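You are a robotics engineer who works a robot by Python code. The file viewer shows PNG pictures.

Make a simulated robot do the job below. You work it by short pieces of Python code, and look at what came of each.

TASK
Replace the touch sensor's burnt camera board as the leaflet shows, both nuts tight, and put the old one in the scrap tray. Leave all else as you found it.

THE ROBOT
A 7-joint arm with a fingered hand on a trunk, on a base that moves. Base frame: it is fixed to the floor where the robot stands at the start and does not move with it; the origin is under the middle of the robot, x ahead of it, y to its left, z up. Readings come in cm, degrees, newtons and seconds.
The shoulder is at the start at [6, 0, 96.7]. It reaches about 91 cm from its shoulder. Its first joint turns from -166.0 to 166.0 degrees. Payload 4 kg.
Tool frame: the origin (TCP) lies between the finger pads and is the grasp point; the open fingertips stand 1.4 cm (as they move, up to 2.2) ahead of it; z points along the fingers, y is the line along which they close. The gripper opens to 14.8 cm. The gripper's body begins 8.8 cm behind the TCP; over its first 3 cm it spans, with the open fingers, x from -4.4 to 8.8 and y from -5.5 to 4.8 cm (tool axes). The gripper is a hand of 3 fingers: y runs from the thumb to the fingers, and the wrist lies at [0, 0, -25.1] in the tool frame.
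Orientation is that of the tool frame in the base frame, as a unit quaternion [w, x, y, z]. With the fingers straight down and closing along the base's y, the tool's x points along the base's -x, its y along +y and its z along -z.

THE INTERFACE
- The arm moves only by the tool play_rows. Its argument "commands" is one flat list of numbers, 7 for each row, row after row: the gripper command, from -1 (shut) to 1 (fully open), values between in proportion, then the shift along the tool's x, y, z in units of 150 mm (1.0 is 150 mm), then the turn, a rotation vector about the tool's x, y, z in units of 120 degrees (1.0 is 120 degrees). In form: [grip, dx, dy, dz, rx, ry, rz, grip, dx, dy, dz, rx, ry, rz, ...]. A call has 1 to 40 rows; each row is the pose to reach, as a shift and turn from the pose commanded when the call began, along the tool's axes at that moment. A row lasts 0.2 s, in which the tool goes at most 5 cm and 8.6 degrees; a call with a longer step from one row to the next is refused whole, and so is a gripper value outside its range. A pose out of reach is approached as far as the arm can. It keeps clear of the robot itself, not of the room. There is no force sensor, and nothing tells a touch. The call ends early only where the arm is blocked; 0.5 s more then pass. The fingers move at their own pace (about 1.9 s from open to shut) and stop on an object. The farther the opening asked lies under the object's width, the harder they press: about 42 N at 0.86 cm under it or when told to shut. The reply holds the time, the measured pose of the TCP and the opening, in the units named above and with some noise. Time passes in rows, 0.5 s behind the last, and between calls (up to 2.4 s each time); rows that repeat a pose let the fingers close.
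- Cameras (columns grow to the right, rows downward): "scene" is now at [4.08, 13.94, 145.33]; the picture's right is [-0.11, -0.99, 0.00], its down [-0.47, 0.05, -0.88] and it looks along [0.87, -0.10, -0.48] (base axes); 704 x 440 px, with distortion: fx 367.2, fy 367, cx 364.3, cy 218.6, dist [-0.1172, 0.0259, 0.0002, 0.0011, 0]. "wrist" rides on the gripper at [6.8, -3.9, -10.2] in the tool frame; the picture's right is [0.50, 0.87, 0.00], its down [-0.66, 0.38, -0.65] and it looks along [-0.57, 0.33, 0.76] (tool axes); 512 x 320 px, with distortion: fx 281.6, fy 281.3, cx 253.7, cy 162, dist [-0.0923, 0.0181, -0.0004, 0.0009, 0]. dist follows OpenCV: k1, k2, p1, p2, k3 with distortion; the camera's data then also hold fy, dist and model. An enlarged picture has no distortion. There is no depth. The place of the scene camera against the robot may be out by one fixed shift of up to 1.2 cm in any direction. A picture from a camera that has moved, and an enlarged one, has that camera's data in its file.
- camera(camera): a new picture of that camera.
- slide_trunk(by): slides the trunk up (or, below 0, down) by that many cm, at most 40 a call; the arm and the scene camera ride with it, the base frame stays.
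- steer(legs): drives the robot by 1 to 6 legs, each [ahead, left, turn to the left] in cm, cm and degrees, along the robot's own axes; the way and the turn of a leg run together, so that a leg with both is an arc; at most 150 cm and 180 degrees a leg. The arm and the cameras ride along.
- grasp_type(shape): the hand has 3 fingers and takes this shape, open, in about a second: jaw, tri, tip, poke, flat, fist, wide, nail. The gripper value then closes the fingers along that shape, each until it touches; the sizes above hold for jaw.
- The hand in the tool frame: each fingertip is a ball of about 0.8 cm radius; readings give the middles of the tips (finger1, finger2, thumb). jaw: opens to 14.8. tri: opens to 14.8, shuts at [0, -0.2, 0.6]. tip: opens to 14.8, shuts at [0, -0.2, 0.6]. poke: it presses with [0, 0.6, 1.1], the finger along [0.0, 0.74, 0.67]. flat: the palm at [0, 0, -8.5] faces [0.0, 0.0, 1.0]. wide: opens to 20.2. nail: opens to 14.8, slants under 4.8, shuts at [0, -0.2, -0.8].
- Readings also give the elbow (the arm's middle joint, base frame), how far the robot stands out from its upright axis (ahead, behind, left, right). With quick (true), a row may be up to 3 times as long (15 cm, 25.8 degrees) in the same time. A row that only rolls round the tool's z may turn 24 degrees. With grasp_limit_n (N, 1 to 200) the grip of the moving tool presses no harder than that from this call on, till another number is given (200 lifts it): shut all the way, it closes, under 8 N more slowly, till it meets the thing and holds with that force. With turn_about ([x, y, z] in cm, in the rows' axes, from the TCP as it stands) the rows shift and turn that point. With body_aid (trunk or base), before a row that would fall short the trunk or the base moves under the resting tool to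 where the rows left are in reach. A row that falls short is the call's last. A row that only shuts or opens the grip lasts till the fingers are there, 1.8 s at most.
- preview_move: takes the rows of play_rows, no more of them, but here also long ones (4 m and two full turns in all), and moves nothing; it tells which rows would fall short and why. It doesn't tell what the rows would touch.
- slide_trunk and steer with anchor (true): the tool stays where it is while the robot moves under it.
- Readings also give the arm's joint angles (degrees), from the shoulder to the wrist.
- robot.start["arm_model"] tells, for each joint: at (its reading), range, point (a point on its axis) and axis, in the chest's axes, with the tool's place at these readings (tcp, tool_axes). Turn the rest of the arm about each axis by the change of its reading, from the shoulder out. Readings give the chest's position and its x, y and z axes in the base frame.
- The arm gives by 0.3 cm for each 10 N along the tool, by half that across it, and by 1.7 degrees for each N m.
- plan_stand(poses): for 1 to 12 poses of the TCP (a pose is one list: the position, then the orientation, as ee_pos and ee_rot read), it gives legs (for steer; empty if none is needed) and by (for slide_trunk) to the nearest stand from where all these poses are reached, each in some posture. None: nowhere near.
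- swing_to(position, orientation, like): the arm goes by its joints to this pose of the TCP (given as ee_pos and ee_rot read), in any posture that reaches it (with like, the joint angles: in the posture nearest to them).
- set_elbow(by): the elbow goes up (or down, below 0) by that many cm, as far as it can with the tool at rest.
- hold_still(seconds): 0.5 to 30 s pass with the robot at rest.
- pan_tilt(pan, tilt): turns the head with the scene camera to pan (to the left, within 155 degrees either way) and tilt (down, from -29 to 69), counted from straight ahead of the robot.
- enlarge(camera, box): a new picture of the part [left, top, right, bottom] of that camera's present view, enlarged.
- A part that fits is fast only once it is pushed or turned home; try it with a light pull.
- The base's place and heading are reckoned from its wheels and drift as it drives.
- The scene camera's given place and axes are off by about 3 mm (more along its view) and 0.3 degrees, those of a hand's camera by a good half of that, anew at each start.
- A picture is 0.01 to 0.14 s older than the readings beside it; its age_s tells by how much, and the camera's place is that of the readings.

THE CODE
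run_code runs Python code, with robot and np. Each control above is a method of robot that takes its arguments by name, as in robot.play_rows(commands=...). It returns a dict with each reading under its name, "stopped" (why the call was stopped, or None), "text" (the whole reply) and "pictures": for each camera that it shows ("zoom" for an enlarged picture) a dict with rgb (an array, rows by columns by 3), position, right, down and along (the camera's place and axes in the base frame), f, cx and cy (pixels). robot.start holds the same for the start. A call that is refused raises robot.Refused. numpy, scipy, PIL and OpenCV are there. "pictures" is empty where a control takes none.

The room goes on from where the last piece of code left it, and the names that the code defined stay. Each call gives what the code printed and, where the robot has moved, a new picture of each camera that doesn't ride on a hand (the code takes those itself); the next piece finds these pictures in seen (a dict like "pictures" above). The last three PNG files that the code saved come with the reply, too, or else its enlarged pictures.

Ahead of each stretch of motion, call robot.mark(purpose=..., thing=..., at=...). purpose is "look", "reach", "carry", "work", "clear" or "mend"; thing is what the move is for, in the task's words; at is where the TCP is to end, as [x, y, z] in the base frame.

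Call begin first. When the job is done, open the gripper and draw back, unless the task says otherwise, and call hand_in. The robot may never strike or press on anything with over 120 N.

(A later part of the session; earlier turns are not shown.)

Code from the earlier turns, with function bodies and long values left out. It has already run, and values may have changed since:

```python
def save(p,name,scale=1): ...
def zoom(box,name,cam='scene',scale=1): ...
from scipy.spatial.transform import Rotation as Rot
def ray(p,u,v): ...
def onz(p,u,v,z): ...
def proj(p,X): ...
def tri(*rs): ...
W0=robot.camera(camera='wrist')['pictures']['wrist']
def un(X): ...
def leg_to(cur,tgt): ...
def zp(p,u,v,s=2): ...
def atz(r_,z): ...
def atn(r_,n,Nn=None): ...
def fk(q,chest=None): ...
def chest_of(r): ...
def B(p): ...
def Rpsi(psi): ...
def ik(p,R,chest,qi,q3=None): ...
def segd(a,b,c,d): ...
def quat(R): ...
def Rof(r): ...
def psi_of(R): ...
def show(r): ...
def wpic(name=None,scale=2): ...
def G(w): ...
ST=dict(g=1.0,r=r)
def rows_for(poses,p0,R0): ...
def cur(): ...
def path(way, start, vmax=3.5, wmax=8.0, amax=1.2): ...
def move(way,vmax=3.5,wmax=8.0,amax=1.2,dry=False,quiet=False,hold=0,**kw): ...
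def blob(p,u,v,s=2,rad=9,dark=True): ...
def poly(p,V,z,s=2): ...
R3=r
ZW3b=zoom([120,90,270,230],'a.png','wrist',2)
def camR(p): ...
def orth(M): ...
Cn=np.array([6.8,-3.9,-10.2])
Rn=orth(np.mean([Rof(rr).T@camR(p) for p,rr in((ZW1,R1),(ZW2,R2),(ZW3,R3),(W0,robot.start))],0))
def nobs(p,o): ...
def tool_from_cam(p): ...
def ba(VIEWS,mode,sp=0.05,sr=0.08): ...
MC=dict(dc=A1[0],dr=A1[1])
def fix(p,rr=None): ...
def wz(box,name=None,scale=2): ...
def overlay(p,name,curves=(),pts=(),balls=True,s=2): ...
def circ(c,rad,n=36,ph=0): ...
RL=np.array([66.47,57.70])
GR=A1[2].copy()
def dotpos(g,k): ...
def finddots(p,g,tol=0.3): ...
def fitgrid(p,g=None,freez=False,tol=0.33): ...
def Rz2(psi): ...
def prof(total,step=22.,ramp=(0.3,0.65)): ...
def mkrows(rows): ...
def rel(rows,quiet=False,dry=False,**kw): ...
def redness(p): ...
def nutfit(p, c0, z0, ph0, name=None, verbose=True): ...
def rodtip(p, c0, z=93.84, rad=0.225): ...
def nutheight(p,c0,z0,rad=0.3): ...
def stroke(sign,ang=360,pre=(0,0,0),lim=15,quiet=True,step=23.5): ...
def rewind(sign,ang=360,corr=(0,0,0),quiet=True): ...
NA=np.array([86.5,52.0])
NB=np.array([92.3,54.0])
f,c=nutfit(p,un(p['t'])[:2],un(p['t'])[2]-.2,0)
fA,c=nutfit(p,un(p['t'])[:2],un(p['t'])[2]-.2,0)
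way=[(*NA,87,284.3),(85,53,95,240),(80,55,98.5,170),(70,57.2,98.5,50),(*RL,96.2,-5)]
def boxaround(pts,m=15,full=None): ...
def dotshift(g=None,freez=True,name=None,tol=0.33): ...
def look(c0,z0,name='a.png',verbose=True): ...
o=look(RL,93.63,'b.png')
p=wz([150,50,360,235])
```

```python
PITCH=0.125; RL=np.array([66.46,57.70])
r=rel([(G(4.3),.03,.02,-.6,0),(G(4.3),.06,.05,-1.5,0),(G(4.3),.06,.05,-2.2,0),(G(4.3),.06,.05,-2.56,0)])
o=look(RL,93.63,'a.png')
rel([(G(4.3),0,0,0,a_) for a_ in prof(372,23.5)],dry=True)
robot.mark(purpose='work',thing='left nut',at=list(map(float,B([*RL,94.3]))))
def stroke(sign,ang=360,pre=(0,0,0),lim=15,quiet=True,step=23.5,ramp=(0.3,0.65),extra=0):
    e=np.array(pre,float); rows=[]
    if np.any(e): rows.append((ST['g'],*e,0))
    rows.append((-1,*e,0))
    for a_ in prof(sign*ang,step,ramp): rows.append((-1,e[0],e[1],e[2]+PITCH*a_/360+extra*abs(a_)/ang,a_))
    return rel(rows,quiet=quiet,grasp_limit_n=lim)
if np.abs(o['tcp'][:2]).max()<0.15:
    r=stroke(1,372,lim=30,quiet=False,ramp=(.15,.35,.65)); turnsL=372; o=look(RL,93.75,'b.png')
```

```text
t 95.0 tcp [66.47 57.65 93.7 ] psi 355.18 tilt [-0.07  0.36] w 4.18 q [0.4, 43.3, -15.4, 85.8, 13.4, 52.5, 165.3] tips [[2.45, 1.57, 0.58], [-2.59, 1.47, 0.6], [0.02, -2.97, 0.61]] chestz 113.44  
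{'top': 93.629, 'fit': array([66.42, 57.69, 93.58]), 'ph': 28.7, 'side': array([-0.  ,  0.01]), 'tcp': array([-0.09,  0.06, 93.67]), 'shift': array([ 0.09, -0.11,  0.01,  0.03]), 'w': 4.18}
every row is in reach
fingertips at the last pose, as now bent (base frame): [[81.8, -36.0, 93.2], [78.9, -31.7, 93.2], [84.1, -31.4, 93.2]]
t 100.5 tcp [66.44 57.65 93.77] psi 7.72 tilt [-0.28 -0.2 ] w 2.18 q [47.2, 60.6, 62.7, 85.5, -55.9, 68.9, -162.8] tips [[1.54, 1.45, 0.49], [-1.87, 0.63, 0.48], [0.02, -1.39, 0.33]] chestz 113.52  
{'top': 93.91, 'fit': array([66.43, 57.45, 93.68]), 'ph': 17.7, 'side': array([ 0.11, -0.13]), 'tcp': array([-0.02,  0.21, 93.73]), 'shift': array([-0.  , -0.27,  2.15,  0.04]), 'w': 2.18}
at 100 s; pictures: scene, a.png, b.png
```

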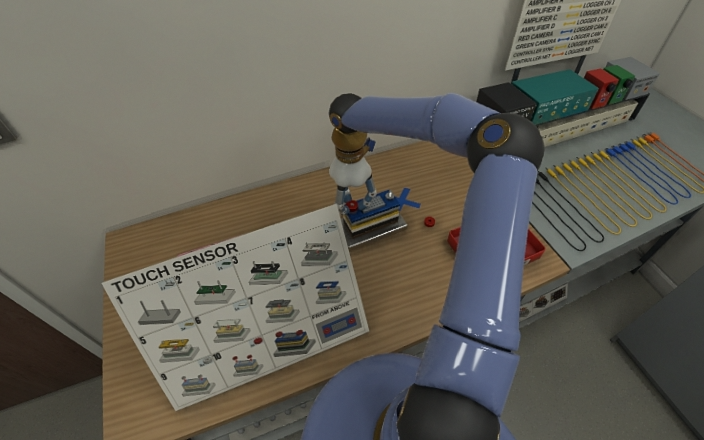

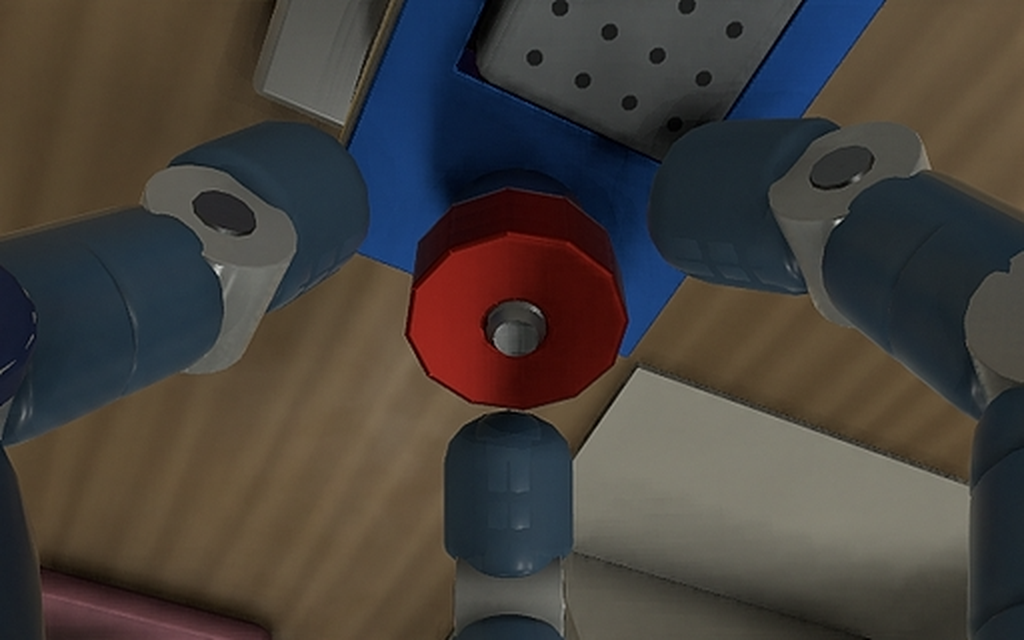

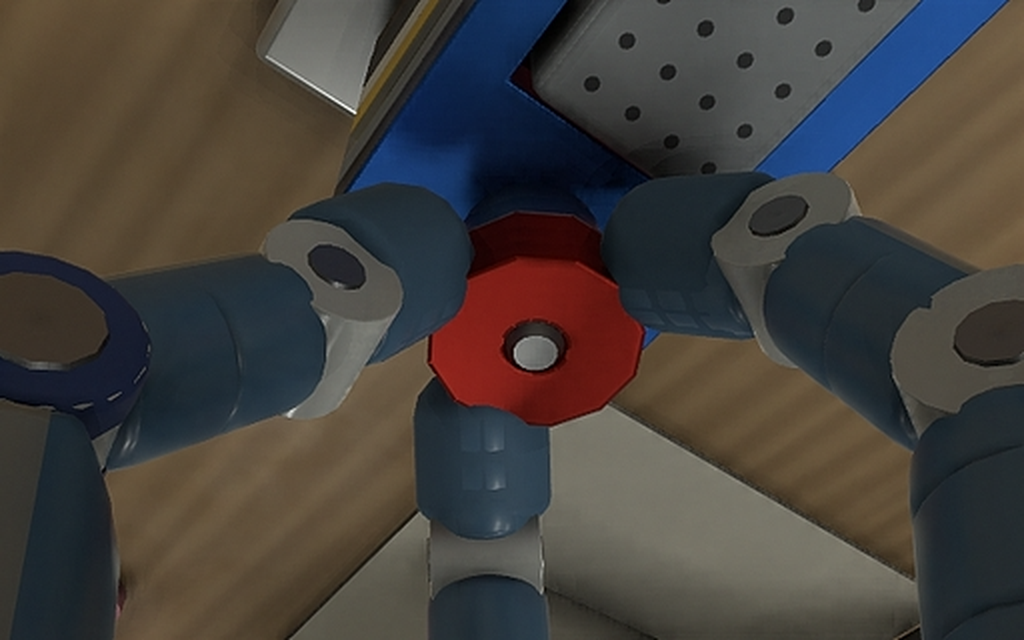

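```python
x=dotshift(name='a.png',tol=.36); print(x)
p=wz([150,50,360,235]); c=rodtip(p,RL+[0,-.4],rad=.3); print('rod',c,'tcp',un(p['t']),'in tool',Rz2(7.7)@(c-un(p['t'])[:2]),nutheight(p,c,93.75))
print('base corner',un(atz(zp(p,262,55),84.03)))
Z5=zoom([330,180,430,250],'b.png',scale=2)
```

```text
[ 0.   -0.26  2.15  0.05]
rod [66.43 57.21] tcp [66.44 57.65 93.77] in tool [-0.07  0.43] {'rod': array([66.43, 57.21]), 'fit': array([66.43, 57.18, 93.72, 17.65]), 'top': 93.745, 'side': array([ 0.02, -0.02])}
base corner [63.2  61.73 84.03]
at 100 s; pictures: a.png, b.png
```

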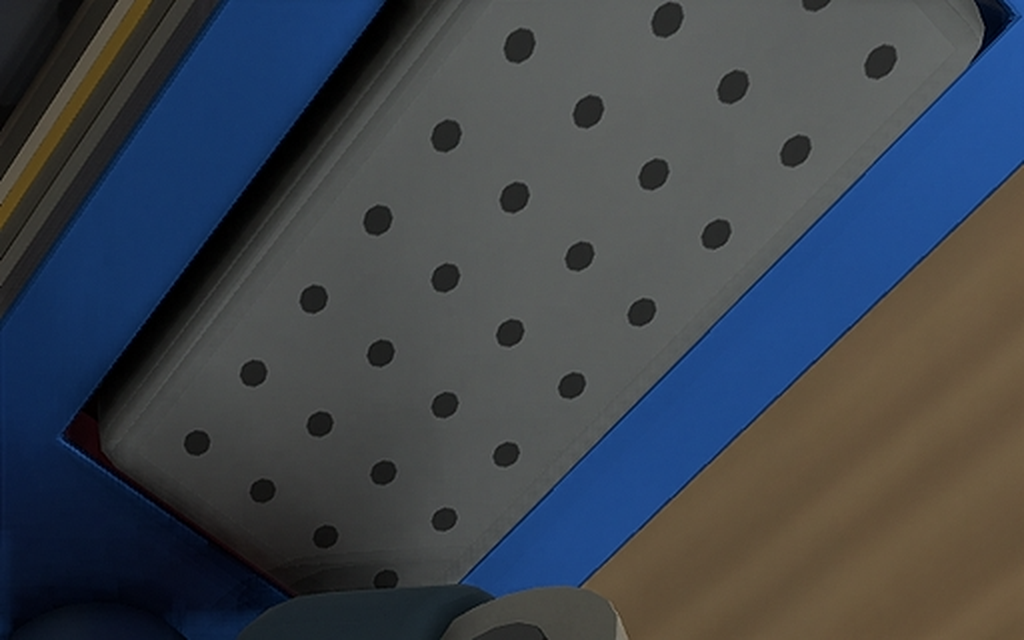

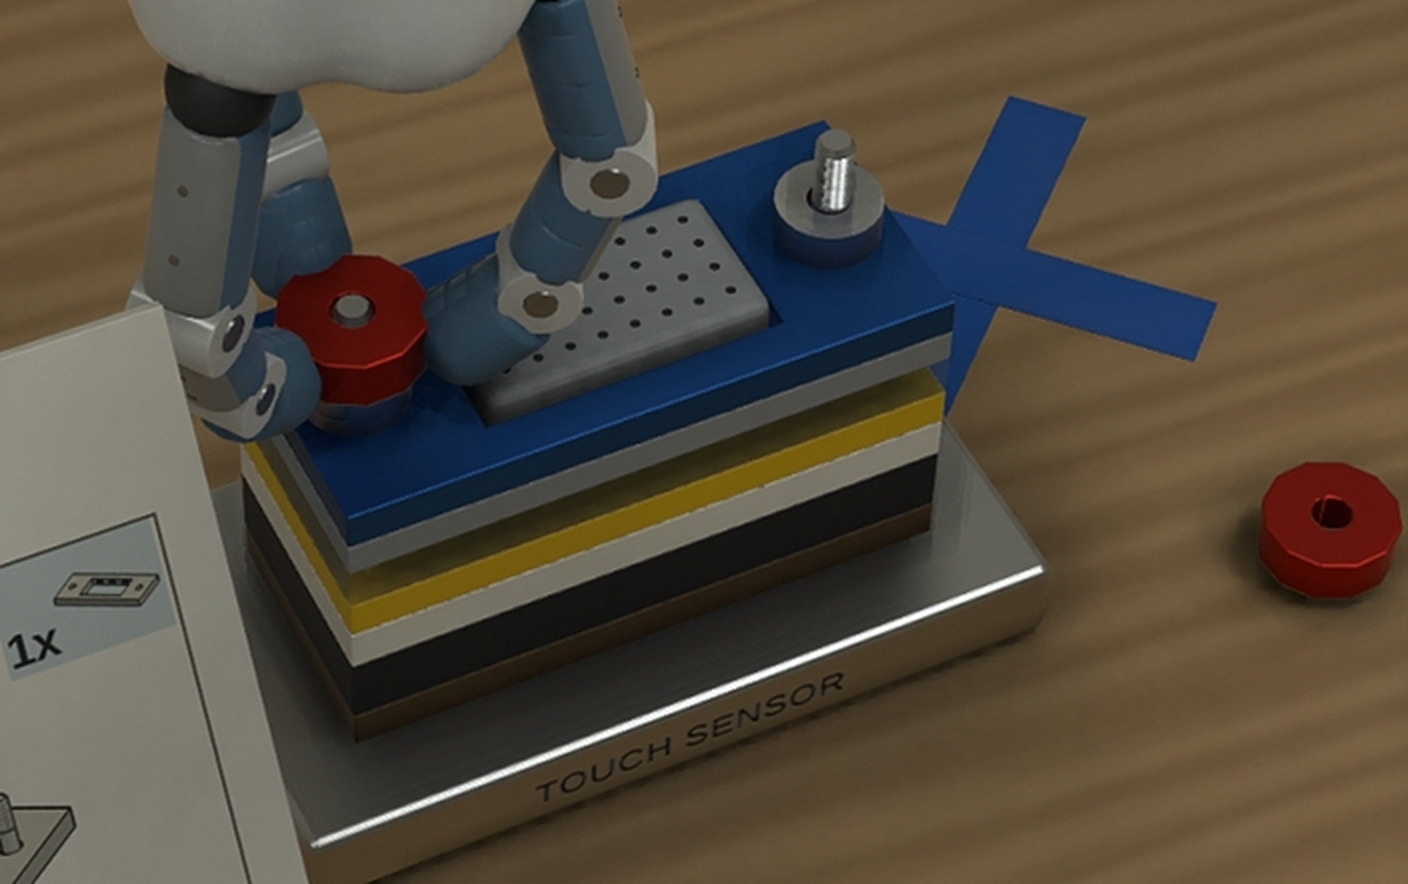

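```python
GR0=GR.copy(); GR=GR+[x[0],x[1],0,x[2],0]
def rods(g):
    c,s=np.cos(np.radians(g[3]+0.397-0.33)),np.sin(np.radians(g[3]+0.397-0.33)); return g[:2]-5.27*np.array([c,s]),g[:2]+5.27*np.array([c,s])
print(rods(GR0),rods(GR)); RL,RR=rods(GR)
def rewind(sign,ang=360,corr=(0,0,0),quiet=True,w=4.1):
    rows=[(G(w),0,0,0,0)]
    for a_ in prof(-sign*ang,23.5): rows.append((G(w),*(np.array(corr)*min(1,abs(a_)/15)),a_))
    return rel(rows,quiet=quiet)
r=rewind(1,372,corr=(0.03,-0.44,0.05),w=4.3,quiet=False); o=look(RL,93.75,'a.png')
```

```text
(array([66.46, 57.7 ]), array([77.  , 57.64])) (array([66.47, 57.24]), array([77.  , 57.58]))
Traceback (most recent call last):
  File "code42", line 9, in <module>
    r=rewind(1,372,corr=(0.03,-0.44,0.05),w=4.3,quiet=False); o=look(RL,93.75,'a.png')
  File "code42", line 8, in rewind
    return rel(rows,quiet=quiet)
  File "code29", line 18, in rel
    r=robot.play_rows(commands=out,**kw); ST.update(r=r,g=float(rows[-1][0]),psi=ST['psi']+rows[-1][4])
Refused: row 3 steps farther than a row can; nothing moved
at 100 s; pictures: scene
```

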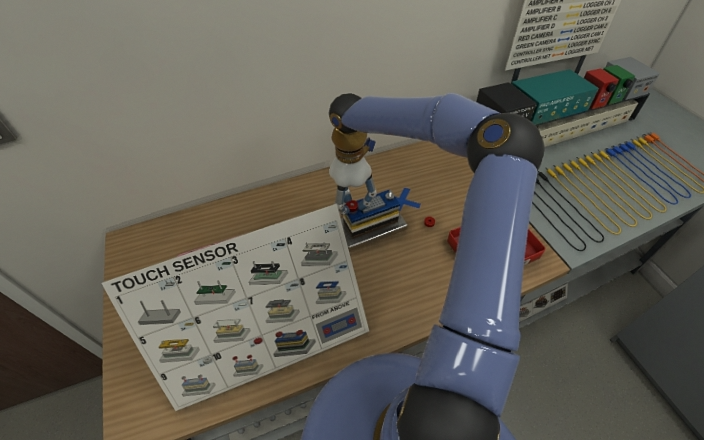

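```python
def rewind(sign,ang=360,corr=(0,0,0),quiet=True,w=4.1):
    rows=[(G(w),0,0,0,0)]
    for a_ in prof(-sign*ang,23.5): rows.append((G(w),*corr,a_))
    return rel(rows,quiet=quiet)
r=rewind(1,372,corr=(0.03,-0.44,0.05),w=4.3,quiet=False); o=look(RL,93.75,'a.png')
if np.abs(o['tcp'][:2]).max()<0.15:
    r=stroke(1,372,lim=12,quiet=False); turnsL+=372; o=look(RL,93.85,'b.png')
```

```text
t 105.6 tcp [66.57 57.32 93.89] psi 354.76 tilt [-0.42  0.29] w 4.36 q [-0.1, 42.6, -16.2, 86.9, 14.4, 52.3, 164.8] tips [[2.6, 1.54, 0.53], [-2.63, 1.51, 0.55], [-0.03, -2.92, 0.55]] chestz 113.43  
{'top': 93.759, 'fit': array([66.41, 57.19, 93.67]), 'ph': 18.6, 'side': array([ 0.01, -0.02]), 'tcp': array([ 0.01,  0.09, 93.86]), 'shift': array([ 0.08, -0.01,  0.02,  0.03]), 'w': 4.36}
t 110.4 tcp [66.5  57.29 94.19] psi 7.56 tilt [-0.16  0.03] w 2.44 q [47.5, 59.4, 62.2, 86.6, -54.8, 68.2, -162.7] tips [[1.76, 1.06, 0.56], [-1.76, 0.99, 0.52], [-0.04, -1.91, 0.5]] chestz 113.46  
{'top': 93.898, 'fit': array([66.43, 57.18, 93.81]), 'ph': 29.5, 'side': array([ 0.01, -0.02]), 'tcp': array([-0.07,  0.05, 94.01]), 'shift': array([0.1 , 0.  , 0.07, 0.18]), 'w': 2.44}
at 110 s; pictures: scene, a.png, b.png
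```

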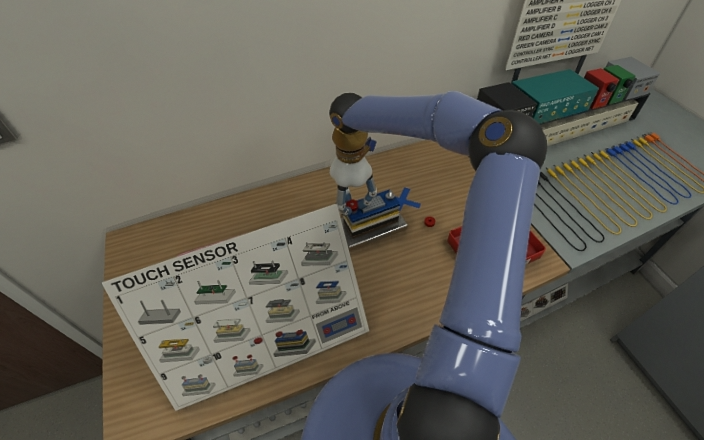

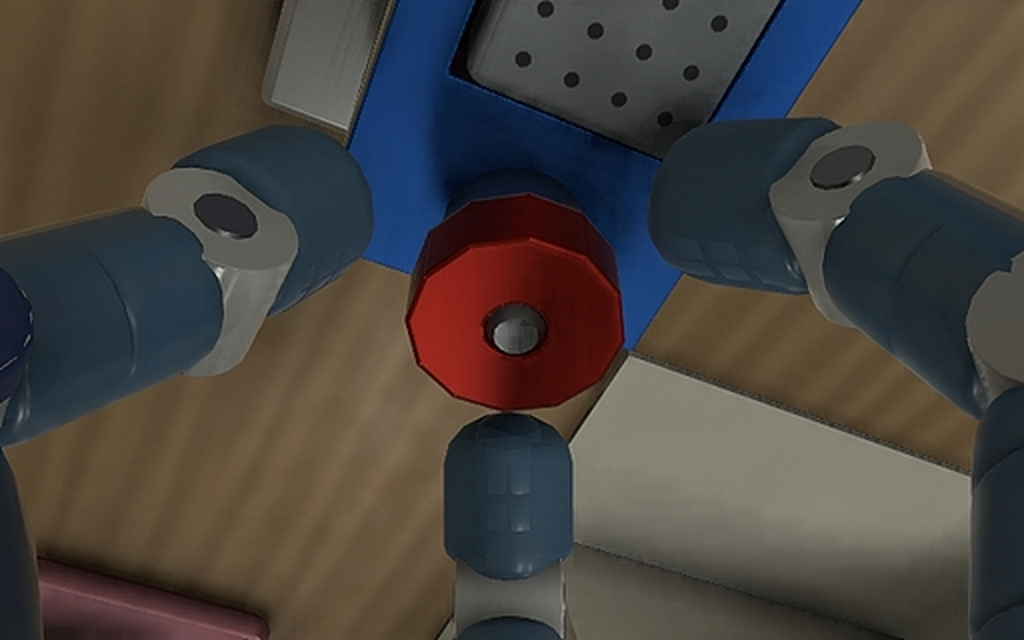

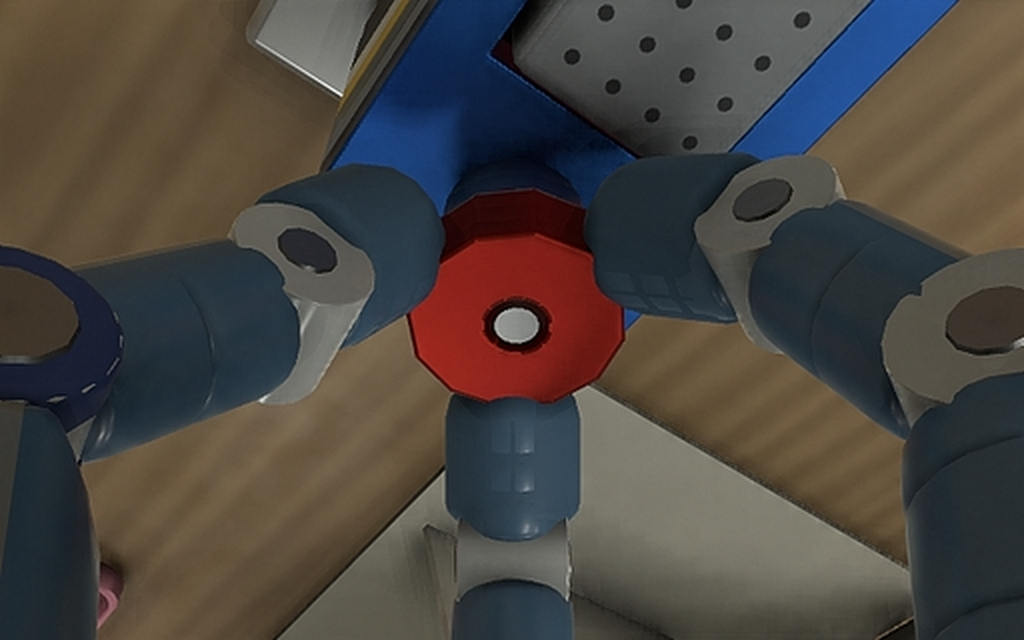

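```python
for i in range(2):
    r=rewind(1,372,corr=(0.01,-0.06,0) if i==0 else (0,0,0)); o=look(RL,93.9+.12*i,'a.png')
    r=stroke(1,372,lim=12); turnsL+=372; o=look(RL,94.0+.12*i,'b.png')
r=rel([(-1,0,0,.15,0),(-1,0,0,.3,0)]); o=look(RL,94.3,'c.png')
```

```text
{'top': 93.886, 'fit': array([66.41, 57.2 , 93.79]), 'ph': 27.4, 'side': array([ 0.01, -0.01]), 'tcp': array([ 0.05, -0.07, 94.02]), 'shift': array([0.05, 0.  , 0.04, 0.13]), 'w': 4.05}
{'top': 94.011, 'fit': array([66.48, 57.23, 94.01]), 'ph': 10.1, 'side': array([ 0.01, -0.02]), 'tcp': array([ 0.12,  0.04, 94.13]), 'shift': array([-0.08,  0.1 ,  0.07,  0.09]), 'w': 2.46}
{'top': 94.007, 'fit': array([66.45, 57.22, 93.97]), 'ph': 11.2, 'side': array([ 0.01, -0.01]), 'tcp': array([ 0.  , -0.05, 94.14]), 'shift': array([-0.01, -0.04,  0.01,  0.17]), 'w': 4.2}
{'top': 94.085, 'fit': array([66.63, 57.39, 94.38]), 'ph': 22.8, 'side': array([-0.01,  0.02]), 'tcp': array([ 0.05, -0.02, 94.31]), 'shift': array([-0.01,  0.09, -0.06,  0.14]), 'w': 2.47}
t 131.7 tcp [66.44 57.24 94.74] psi 6.79 tilt [-0.16  0.03] w 2.47 q [48.1, 59.2, 63.4, 86.6, -55.2, 69.2, -161.9] tips [[1.76, 0.9, 0.54], [-1.74, 0.99, 0.55], [-0.03, -2.0, 0.43]] chestz 113.41  
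{'top': 94.415, 'fit': array([66.53, 57.3 , 94.53]), 'ph': 22.1, 'side': array([-0.01,  0.01]), 'tcp': array([ 0.07, -0.01, 94.61]), 'shift': array([-0.1 ,  0.  , -0.04,  0.13]), 'w': 2.47}
at 132 s; pictures: scene, a.png, b.png, c.png
```

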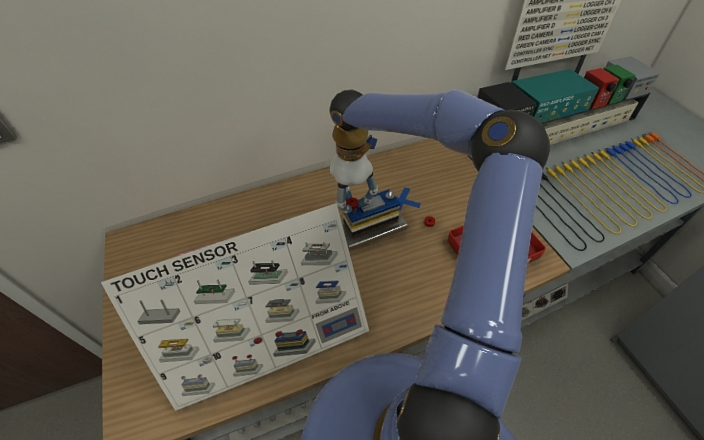

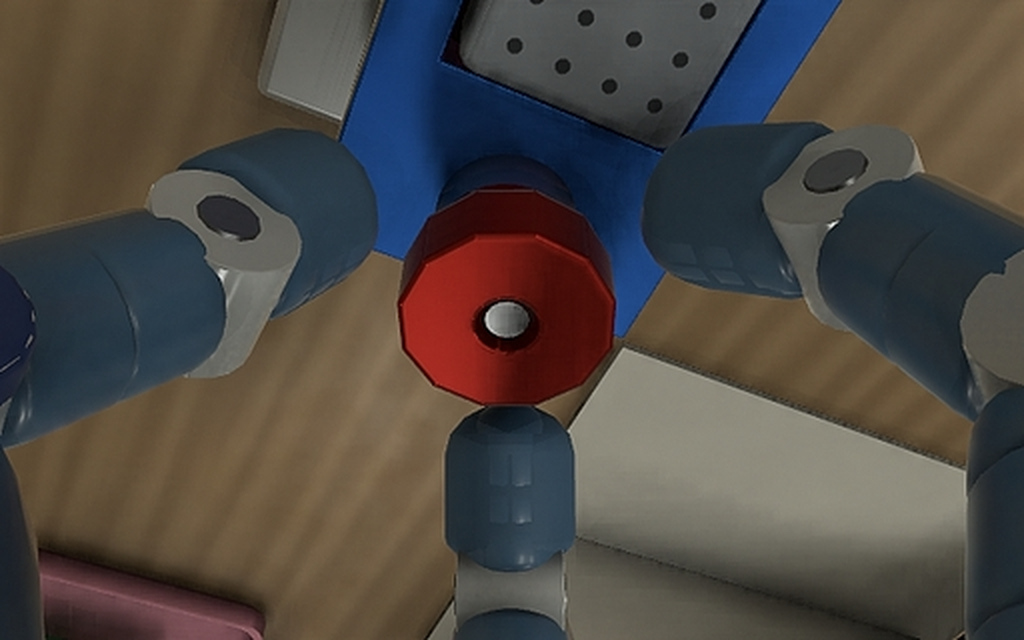

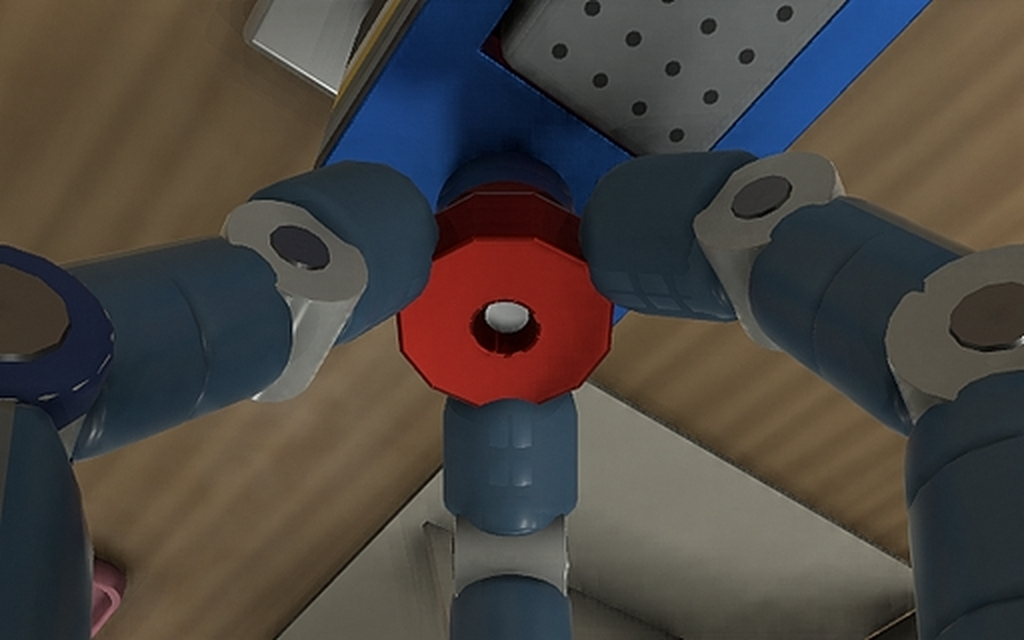

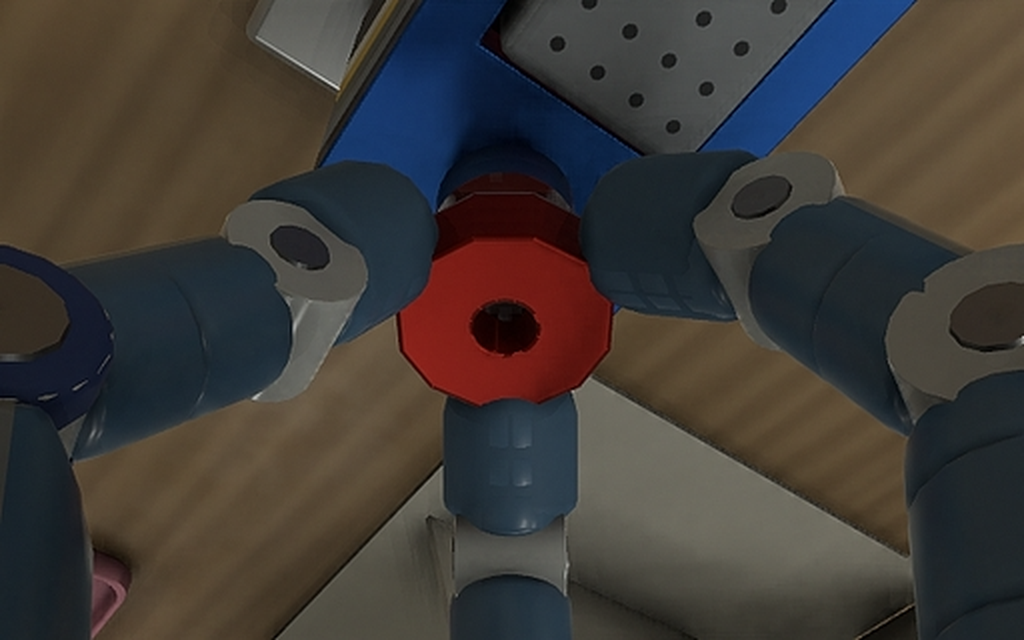

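```python
robot.mark(purpose='carry',thing='left nut',at=list(map(float,B([*NB,83.45]))))
u0,n0,z0=un(np.array(r['ee_pos'])); print(ST['psi'])
r=move([(u0,n0,96.2,367),(u0+2,n0-.3,97.5,360),(80,55.5,97.5,325),(89,54.3,93,300),(*NB,88,288),(*NB,84.6,284.3)],vmax=3,amax=1)
p=wz([150,50,360,235],'a.png'); f,c=nutfit(p,un(p['t'])[:2],un(p['t'])[2]-.2,0); print(f,un(p['t']))
```

```text
367.0
t 135.2 tcp [92.36 54.05 84.56] psi 284.58 tilt [ 0.11 -0.01] w 2.55 q [57.1, 70.9, 44.4, 62.2, -47.6, 63.7, -117.4] tips [[1.75, 0.97, 0.57], [-1.71, 0.92, 0.62], [-0.03, -2.0, 0.43]] chestz 113.29  
[92.4  54.15 84.41 28.49] [92.36 54.05 84.56]
at 135 s; pictures: scene, a.png
```

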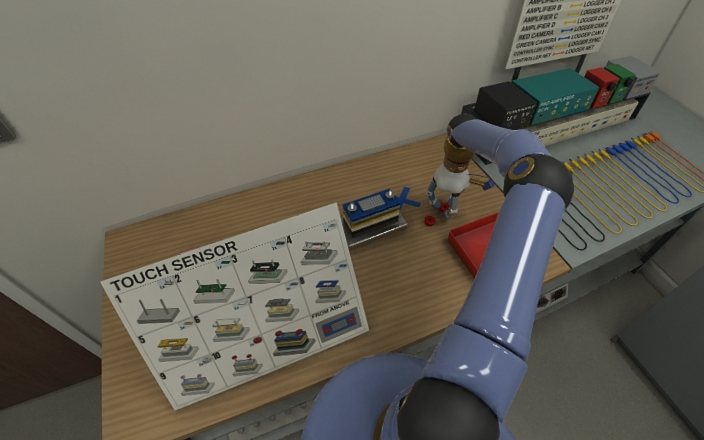

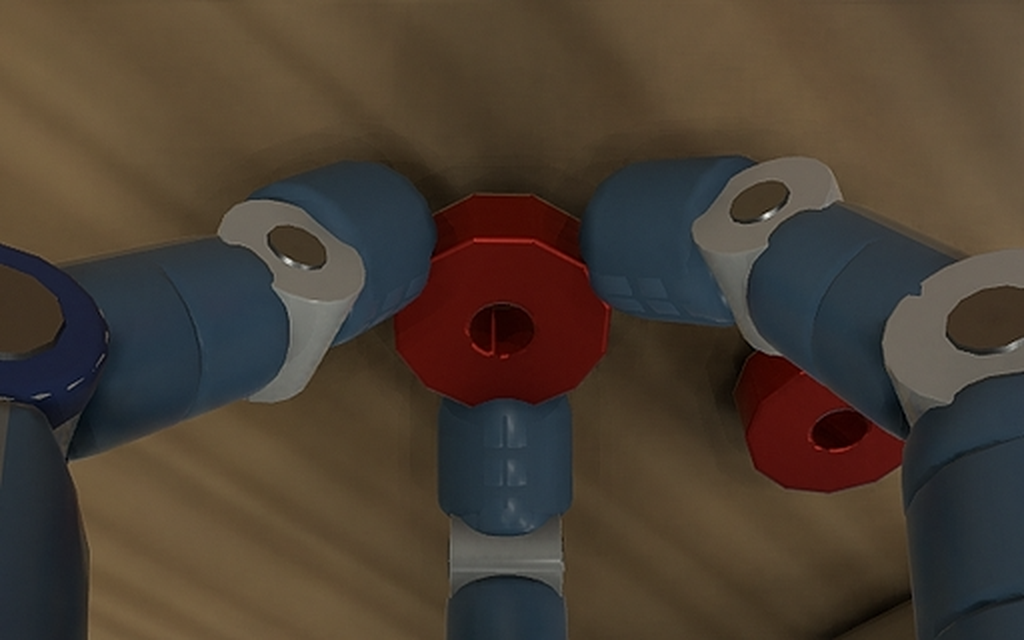

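```python
r=rel([(-1,0,0,-.5,0),(-1,0,0,-.92,0),(-1,0,0,-1.1,0)])
robot.mark(purpose='clear',thing='left nut',at=list(map(float,B([*NB,90]))))
r=rel([(G(4.3),0,0,0,0)])
pB=wz([150,50,360,235],'a.png'); fB,c=nutfit(pB,un(pB['t'])[:2],un(pB['t'])[2]-.2,0); print(fB,un(pB['t']))
Rc_t=Rot.from_rotvec(np.radians(MC['dr'])).as_matrix()@Rn
TW=dict(W0); TW.update(position=Cn+MC['dc'],right=Rc_t[:,0],down=Rc_t[:,1],along=Rc_t[:,2])
def fpl(u,v,fing,off):
    rad={'t':np.array([0,-1,0.]),'1':np.array([np.cos(np.pi/6),.5,0])}[fing]; nrm={'t':np.array([1,0,0.]),'1':np.array([.5,-np.cos(np.pi/6),0])}[fing]
    o,d=ray(TW,u/2,v/2); X=o+d*(off-o@nrm)/(d@nrm); return np.array([X@rad,X[2]])
for off in (0.8,0.9,1.0):
  print(off)
  for w,pts in {14.8:[(105,124),(70,264),(908,124),(955,264)],7.19:[(277,198),(90,264),(760,174),(903,266)],5.3:[(320,213),(136,268),(724,186),(867,270)],2.49:[(394,246),(219,277),(658,207),(793,281)]}.items():
    print(w,fpl(*pts[0],'t',off),fpl(*pts[1],'t',off),fpl(*pts[2],'1',off),fpl(*pts[3],'1',off))
# proximal link outline at 7.19 (finger1): inner edge
print([fpl(u,v,'1',0) for u,v in[(826,335),(795,460),(783,600)]],[fpl(u,v,'1',0.85) for u,v in[(950,320),(950,460),(950,620)]])
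Zh=zoom([400,110,520,245],'b.png',scale=2)
```

```text
t 136.1 tcp [92.37 54.11 83.66] psi 284.58 tilt [ 0.11 -0.01] w 2.6 q [56.8, 71.8, 43.9, 61.8, -47.9, 62.9, -117.5] tips [[1.72, 0.89, 0.52], [-1.55, 0.87, 0.47], [-0.03, -2.0, 0.43]] chestz 113.31  
t 137.6 tcp [92.37 54.09 83.49] psi 284.58 tilt [ 0.11 -0.01] w 4.66 q [56.8, 72.0, 43.9, 61.8, -47.9, 62.9, -117.5] tips [[2.6, 1.52, 0.49], [-2.78, 1.53, 0.48], [-0.01, -2.8, 0.48]] chestz 113.29  
[92.47 54.14 83.52 -0.35] [92.37 54.09 83.49]
0.8
14.8 [ 7.98 -1.61] [ 6.78 -4.7 ] [ 7.94 -1.56] [ 6.84 -4.75]
7.19 [ 5.09 -1.53] [ 6.6  -4.58] [ 5.61 -1.12] [ 6.35 -4.45]
5.3 [ 4.34 -1.41] [ 6.13 -4.34] [ 4.99 -0.99] [ 5.97 -4.28]
2.49 [ 2.9  -1.39] [ 5.18 -3.91] [ 3.77 -0.7 ] [ 5.09 -3.95]
0.9
14.8 [ 7.91 -1.75] [ 6.73 -4.79] [ 7.87 -1.71] [ 6.79 -4.84]
7.19 [ 5.07 -1.67] [ 6.55 -4.67] [ 5.58 -1.27] [ 6.31 -4.55]
5.3 [ 4.33 -1.55] [ 6.09 -4.44] [ 4.97 -1.14] [ 5.93 -4.38]
2.49 [ 2.92 -1.54] [ 5.16 -4.01] [ 3.77 -0.85] [ 5.07 -4.05]
1.0
14.8 [ 7.85 -1.89] [ 6.68 -4.88] [ 7.8  -1.85] [ 6.74 -4.93]
7.19 [ 5.05 -1.82] [ 6.51 -4.76] [ 5.55 -1.42] [ 6.27 -4.64]
5.3 [ 4.32 -1.7 ] [ 6.05 -4.54] [ 4.95 -1.29] [ 5.9  -4.48]
2.49 [ 2.94 -1.69] [ 5.14 -4.12] [ 3.77 -1.01] [ 5.05 -4.15]
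[array([ 5.24, -4.4 ]), array([ 4.14, -6.14]), array([ 3.45, -7.73])] [array([ 6.32, -5.56]), array([ 5.45, -7.16]), array([ 4.75, -8.53])]
at 138 s; pictures: scene, a.png, b.png
```

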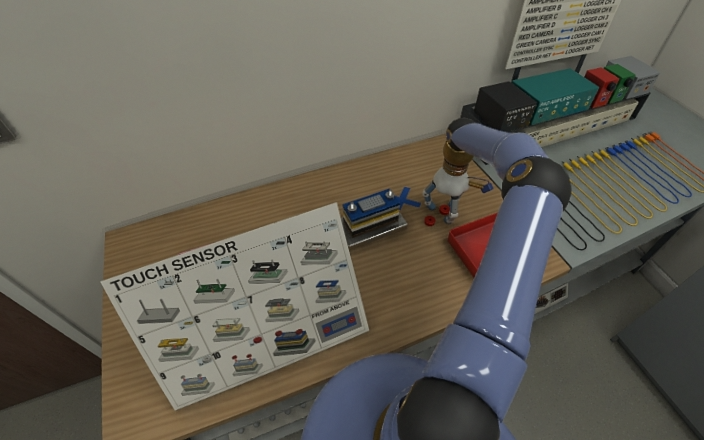

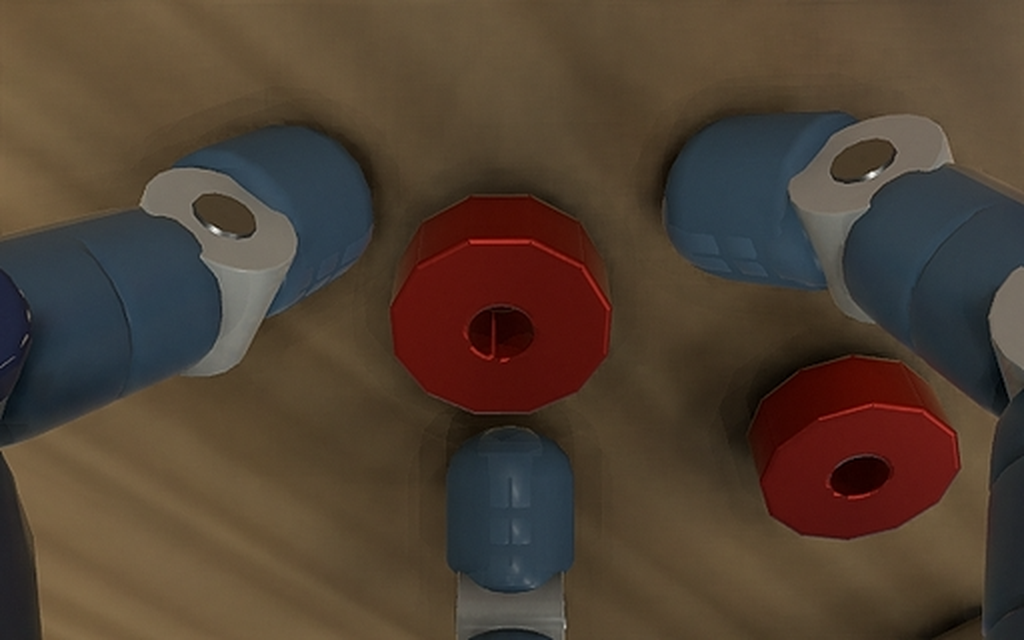

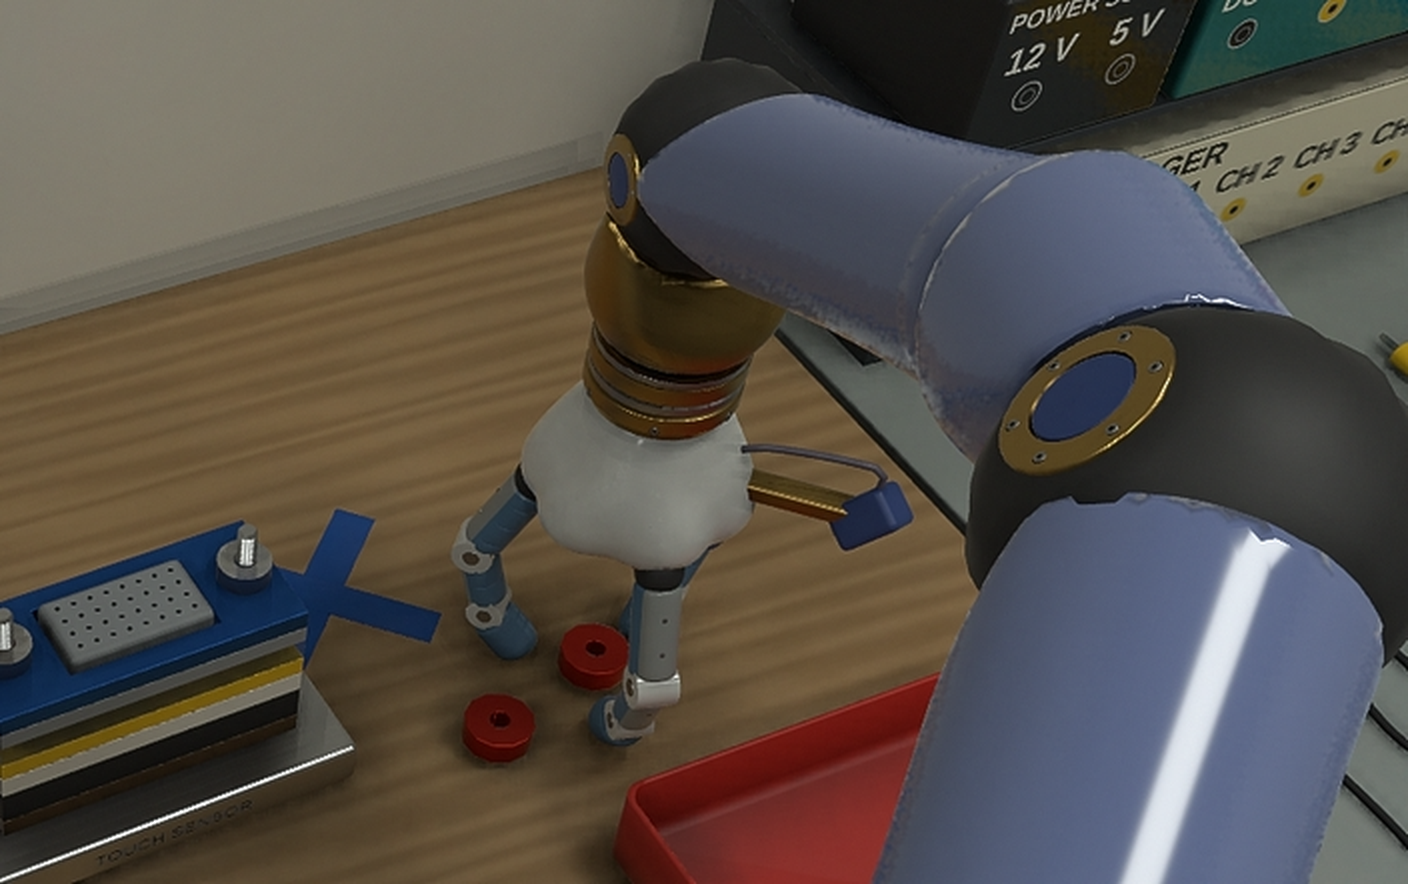

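```python
YC=-1.17
def syaw(g): return g[3]+0.067
def tcp_for(c,yaw,yc=YC):
    a_=np.radians(yaw); return np.array(c[:2])-yc*np.array([-np.sin(a_),np.cos(a_)])
yaw=syaw(GR); T=tcp_for(GR,yaw); print(yaw,T)
robot.mark(purpose='reach',thing='plates above the burnt board',at=list(map(float,B([*T,86.3]))))
r=move([(*NB,86.5,284.3,G(4.3)),(90,54.5,93,262,G(7)),(83,56.5,98,225,G(10)),(*T,97.3,180+yaw,G(11.8))],vmax=3,amax=1)
x=dotshift(name='a.png'); print(x); p=wz([0,0,512,320],'b.png'); print(un(p['t'])-[x[0],x[1],x[3]])
Zh=zoom([325,150,440,250],'c.png',scale=2)
```

```text
1.8172841712021328 [71.7  58.58]
t 141.2 tcp [71.82 58.57 97.25] psi 181.66 tilt [0.13 0.22] w 11.62 q [34.8, 46.2, 31.3, 78.5, -25.2, 62.0, -0.9] tips [[5.87, 3.47, 0.7], [-5.74, 3.33, 0.58], [0.02, -6.75, 0.57]] chestz 113.53  
[ 0.01  0.07 -0.08  0.02]
[71.81 58.5  97.23]
at 141 s; pictures: scene, a.png, b.png, c.png
```

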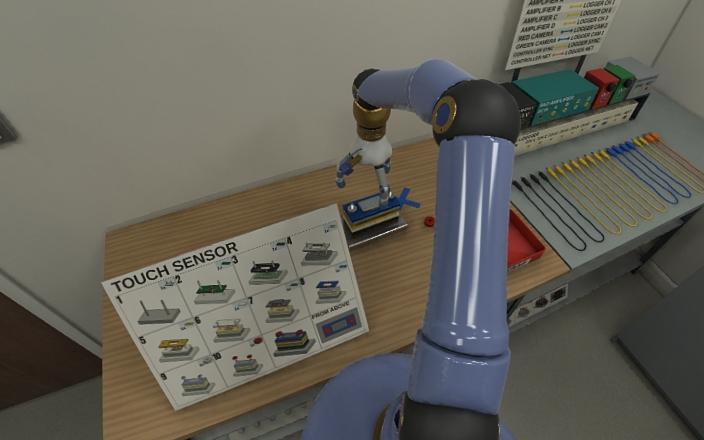

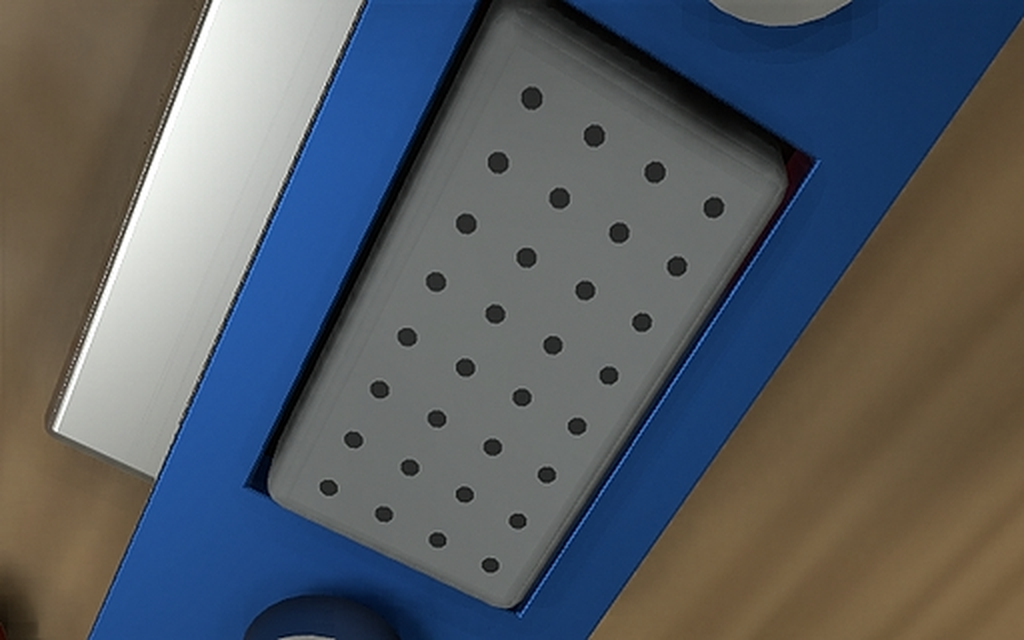

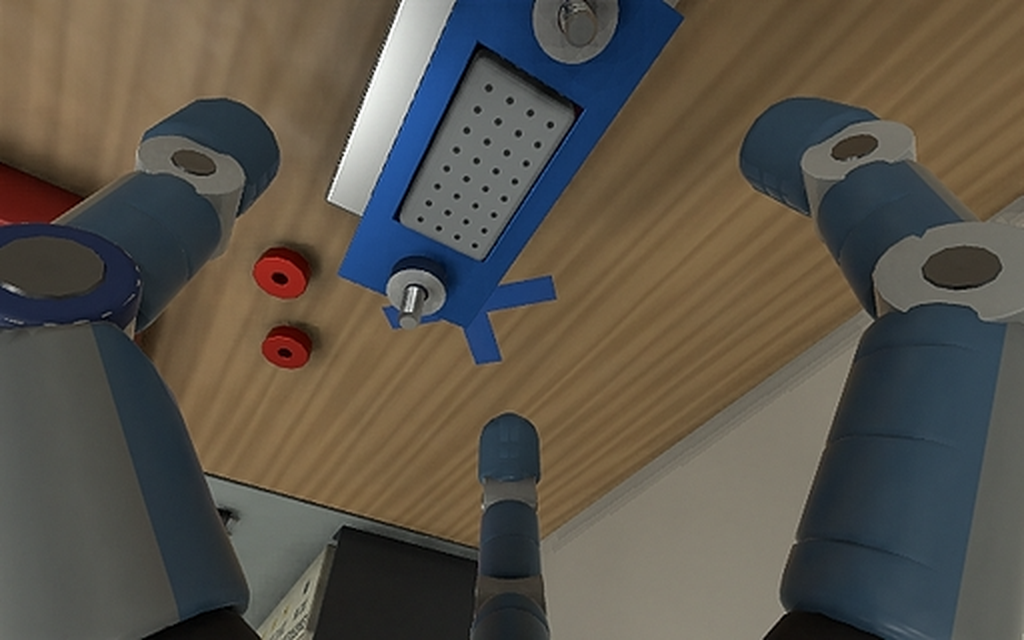

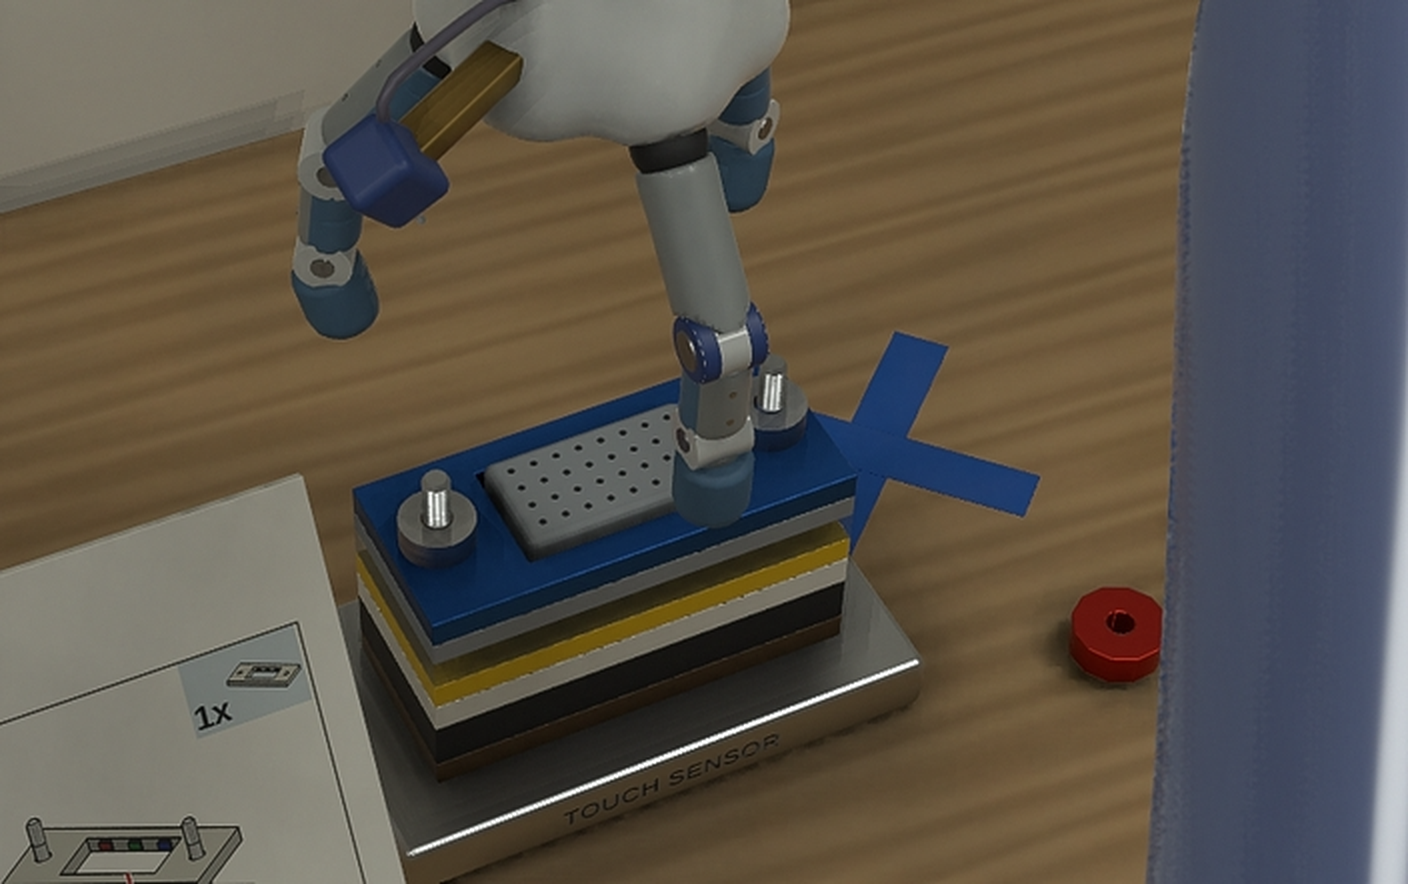

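```python
def lin(g,d,n,dp=0,ease=2):
    v=np.minimum(np.minimum(np.arange(1,n+1),np.arange(n,0,-1)),ease).astype(float); s=np.cumsum(v)/v.sum()
    return [(g,d[0]*k,d[1]*k,d[2]*k,dp*k) for k in s]
r=rel(lin(G(11.5),(-.11,.08,-10.93),8,.1,3))
x=dotshift(name='a.png'); print(x); p=wz([0,0,512,320],'b.png'); print(un(p['t'])-[x[0],x[1],x[3]]); PS0=p
Zh=zoom([325,165,425,250],'c.png',scale=2)
```

```text
t 143.0 tcp [71.6  58.63 86.44] psi 181.82 tilt [0.07 0.32] w 11.56 q [31.9, 56.0, 26.3, 80.4, -28.6, 50.1, 1.3] tips [[5.76, 3.31, 0.58], [-5.61, 3.3, 0.63], [0.06, -6.58, 0.65]] chestz 113.53  
[-0.67 -0.    0.25  0.3 ]
[72.27 58.64 86.14]
at 143 s; pictures: scene, a.png, b.png, c.png
```

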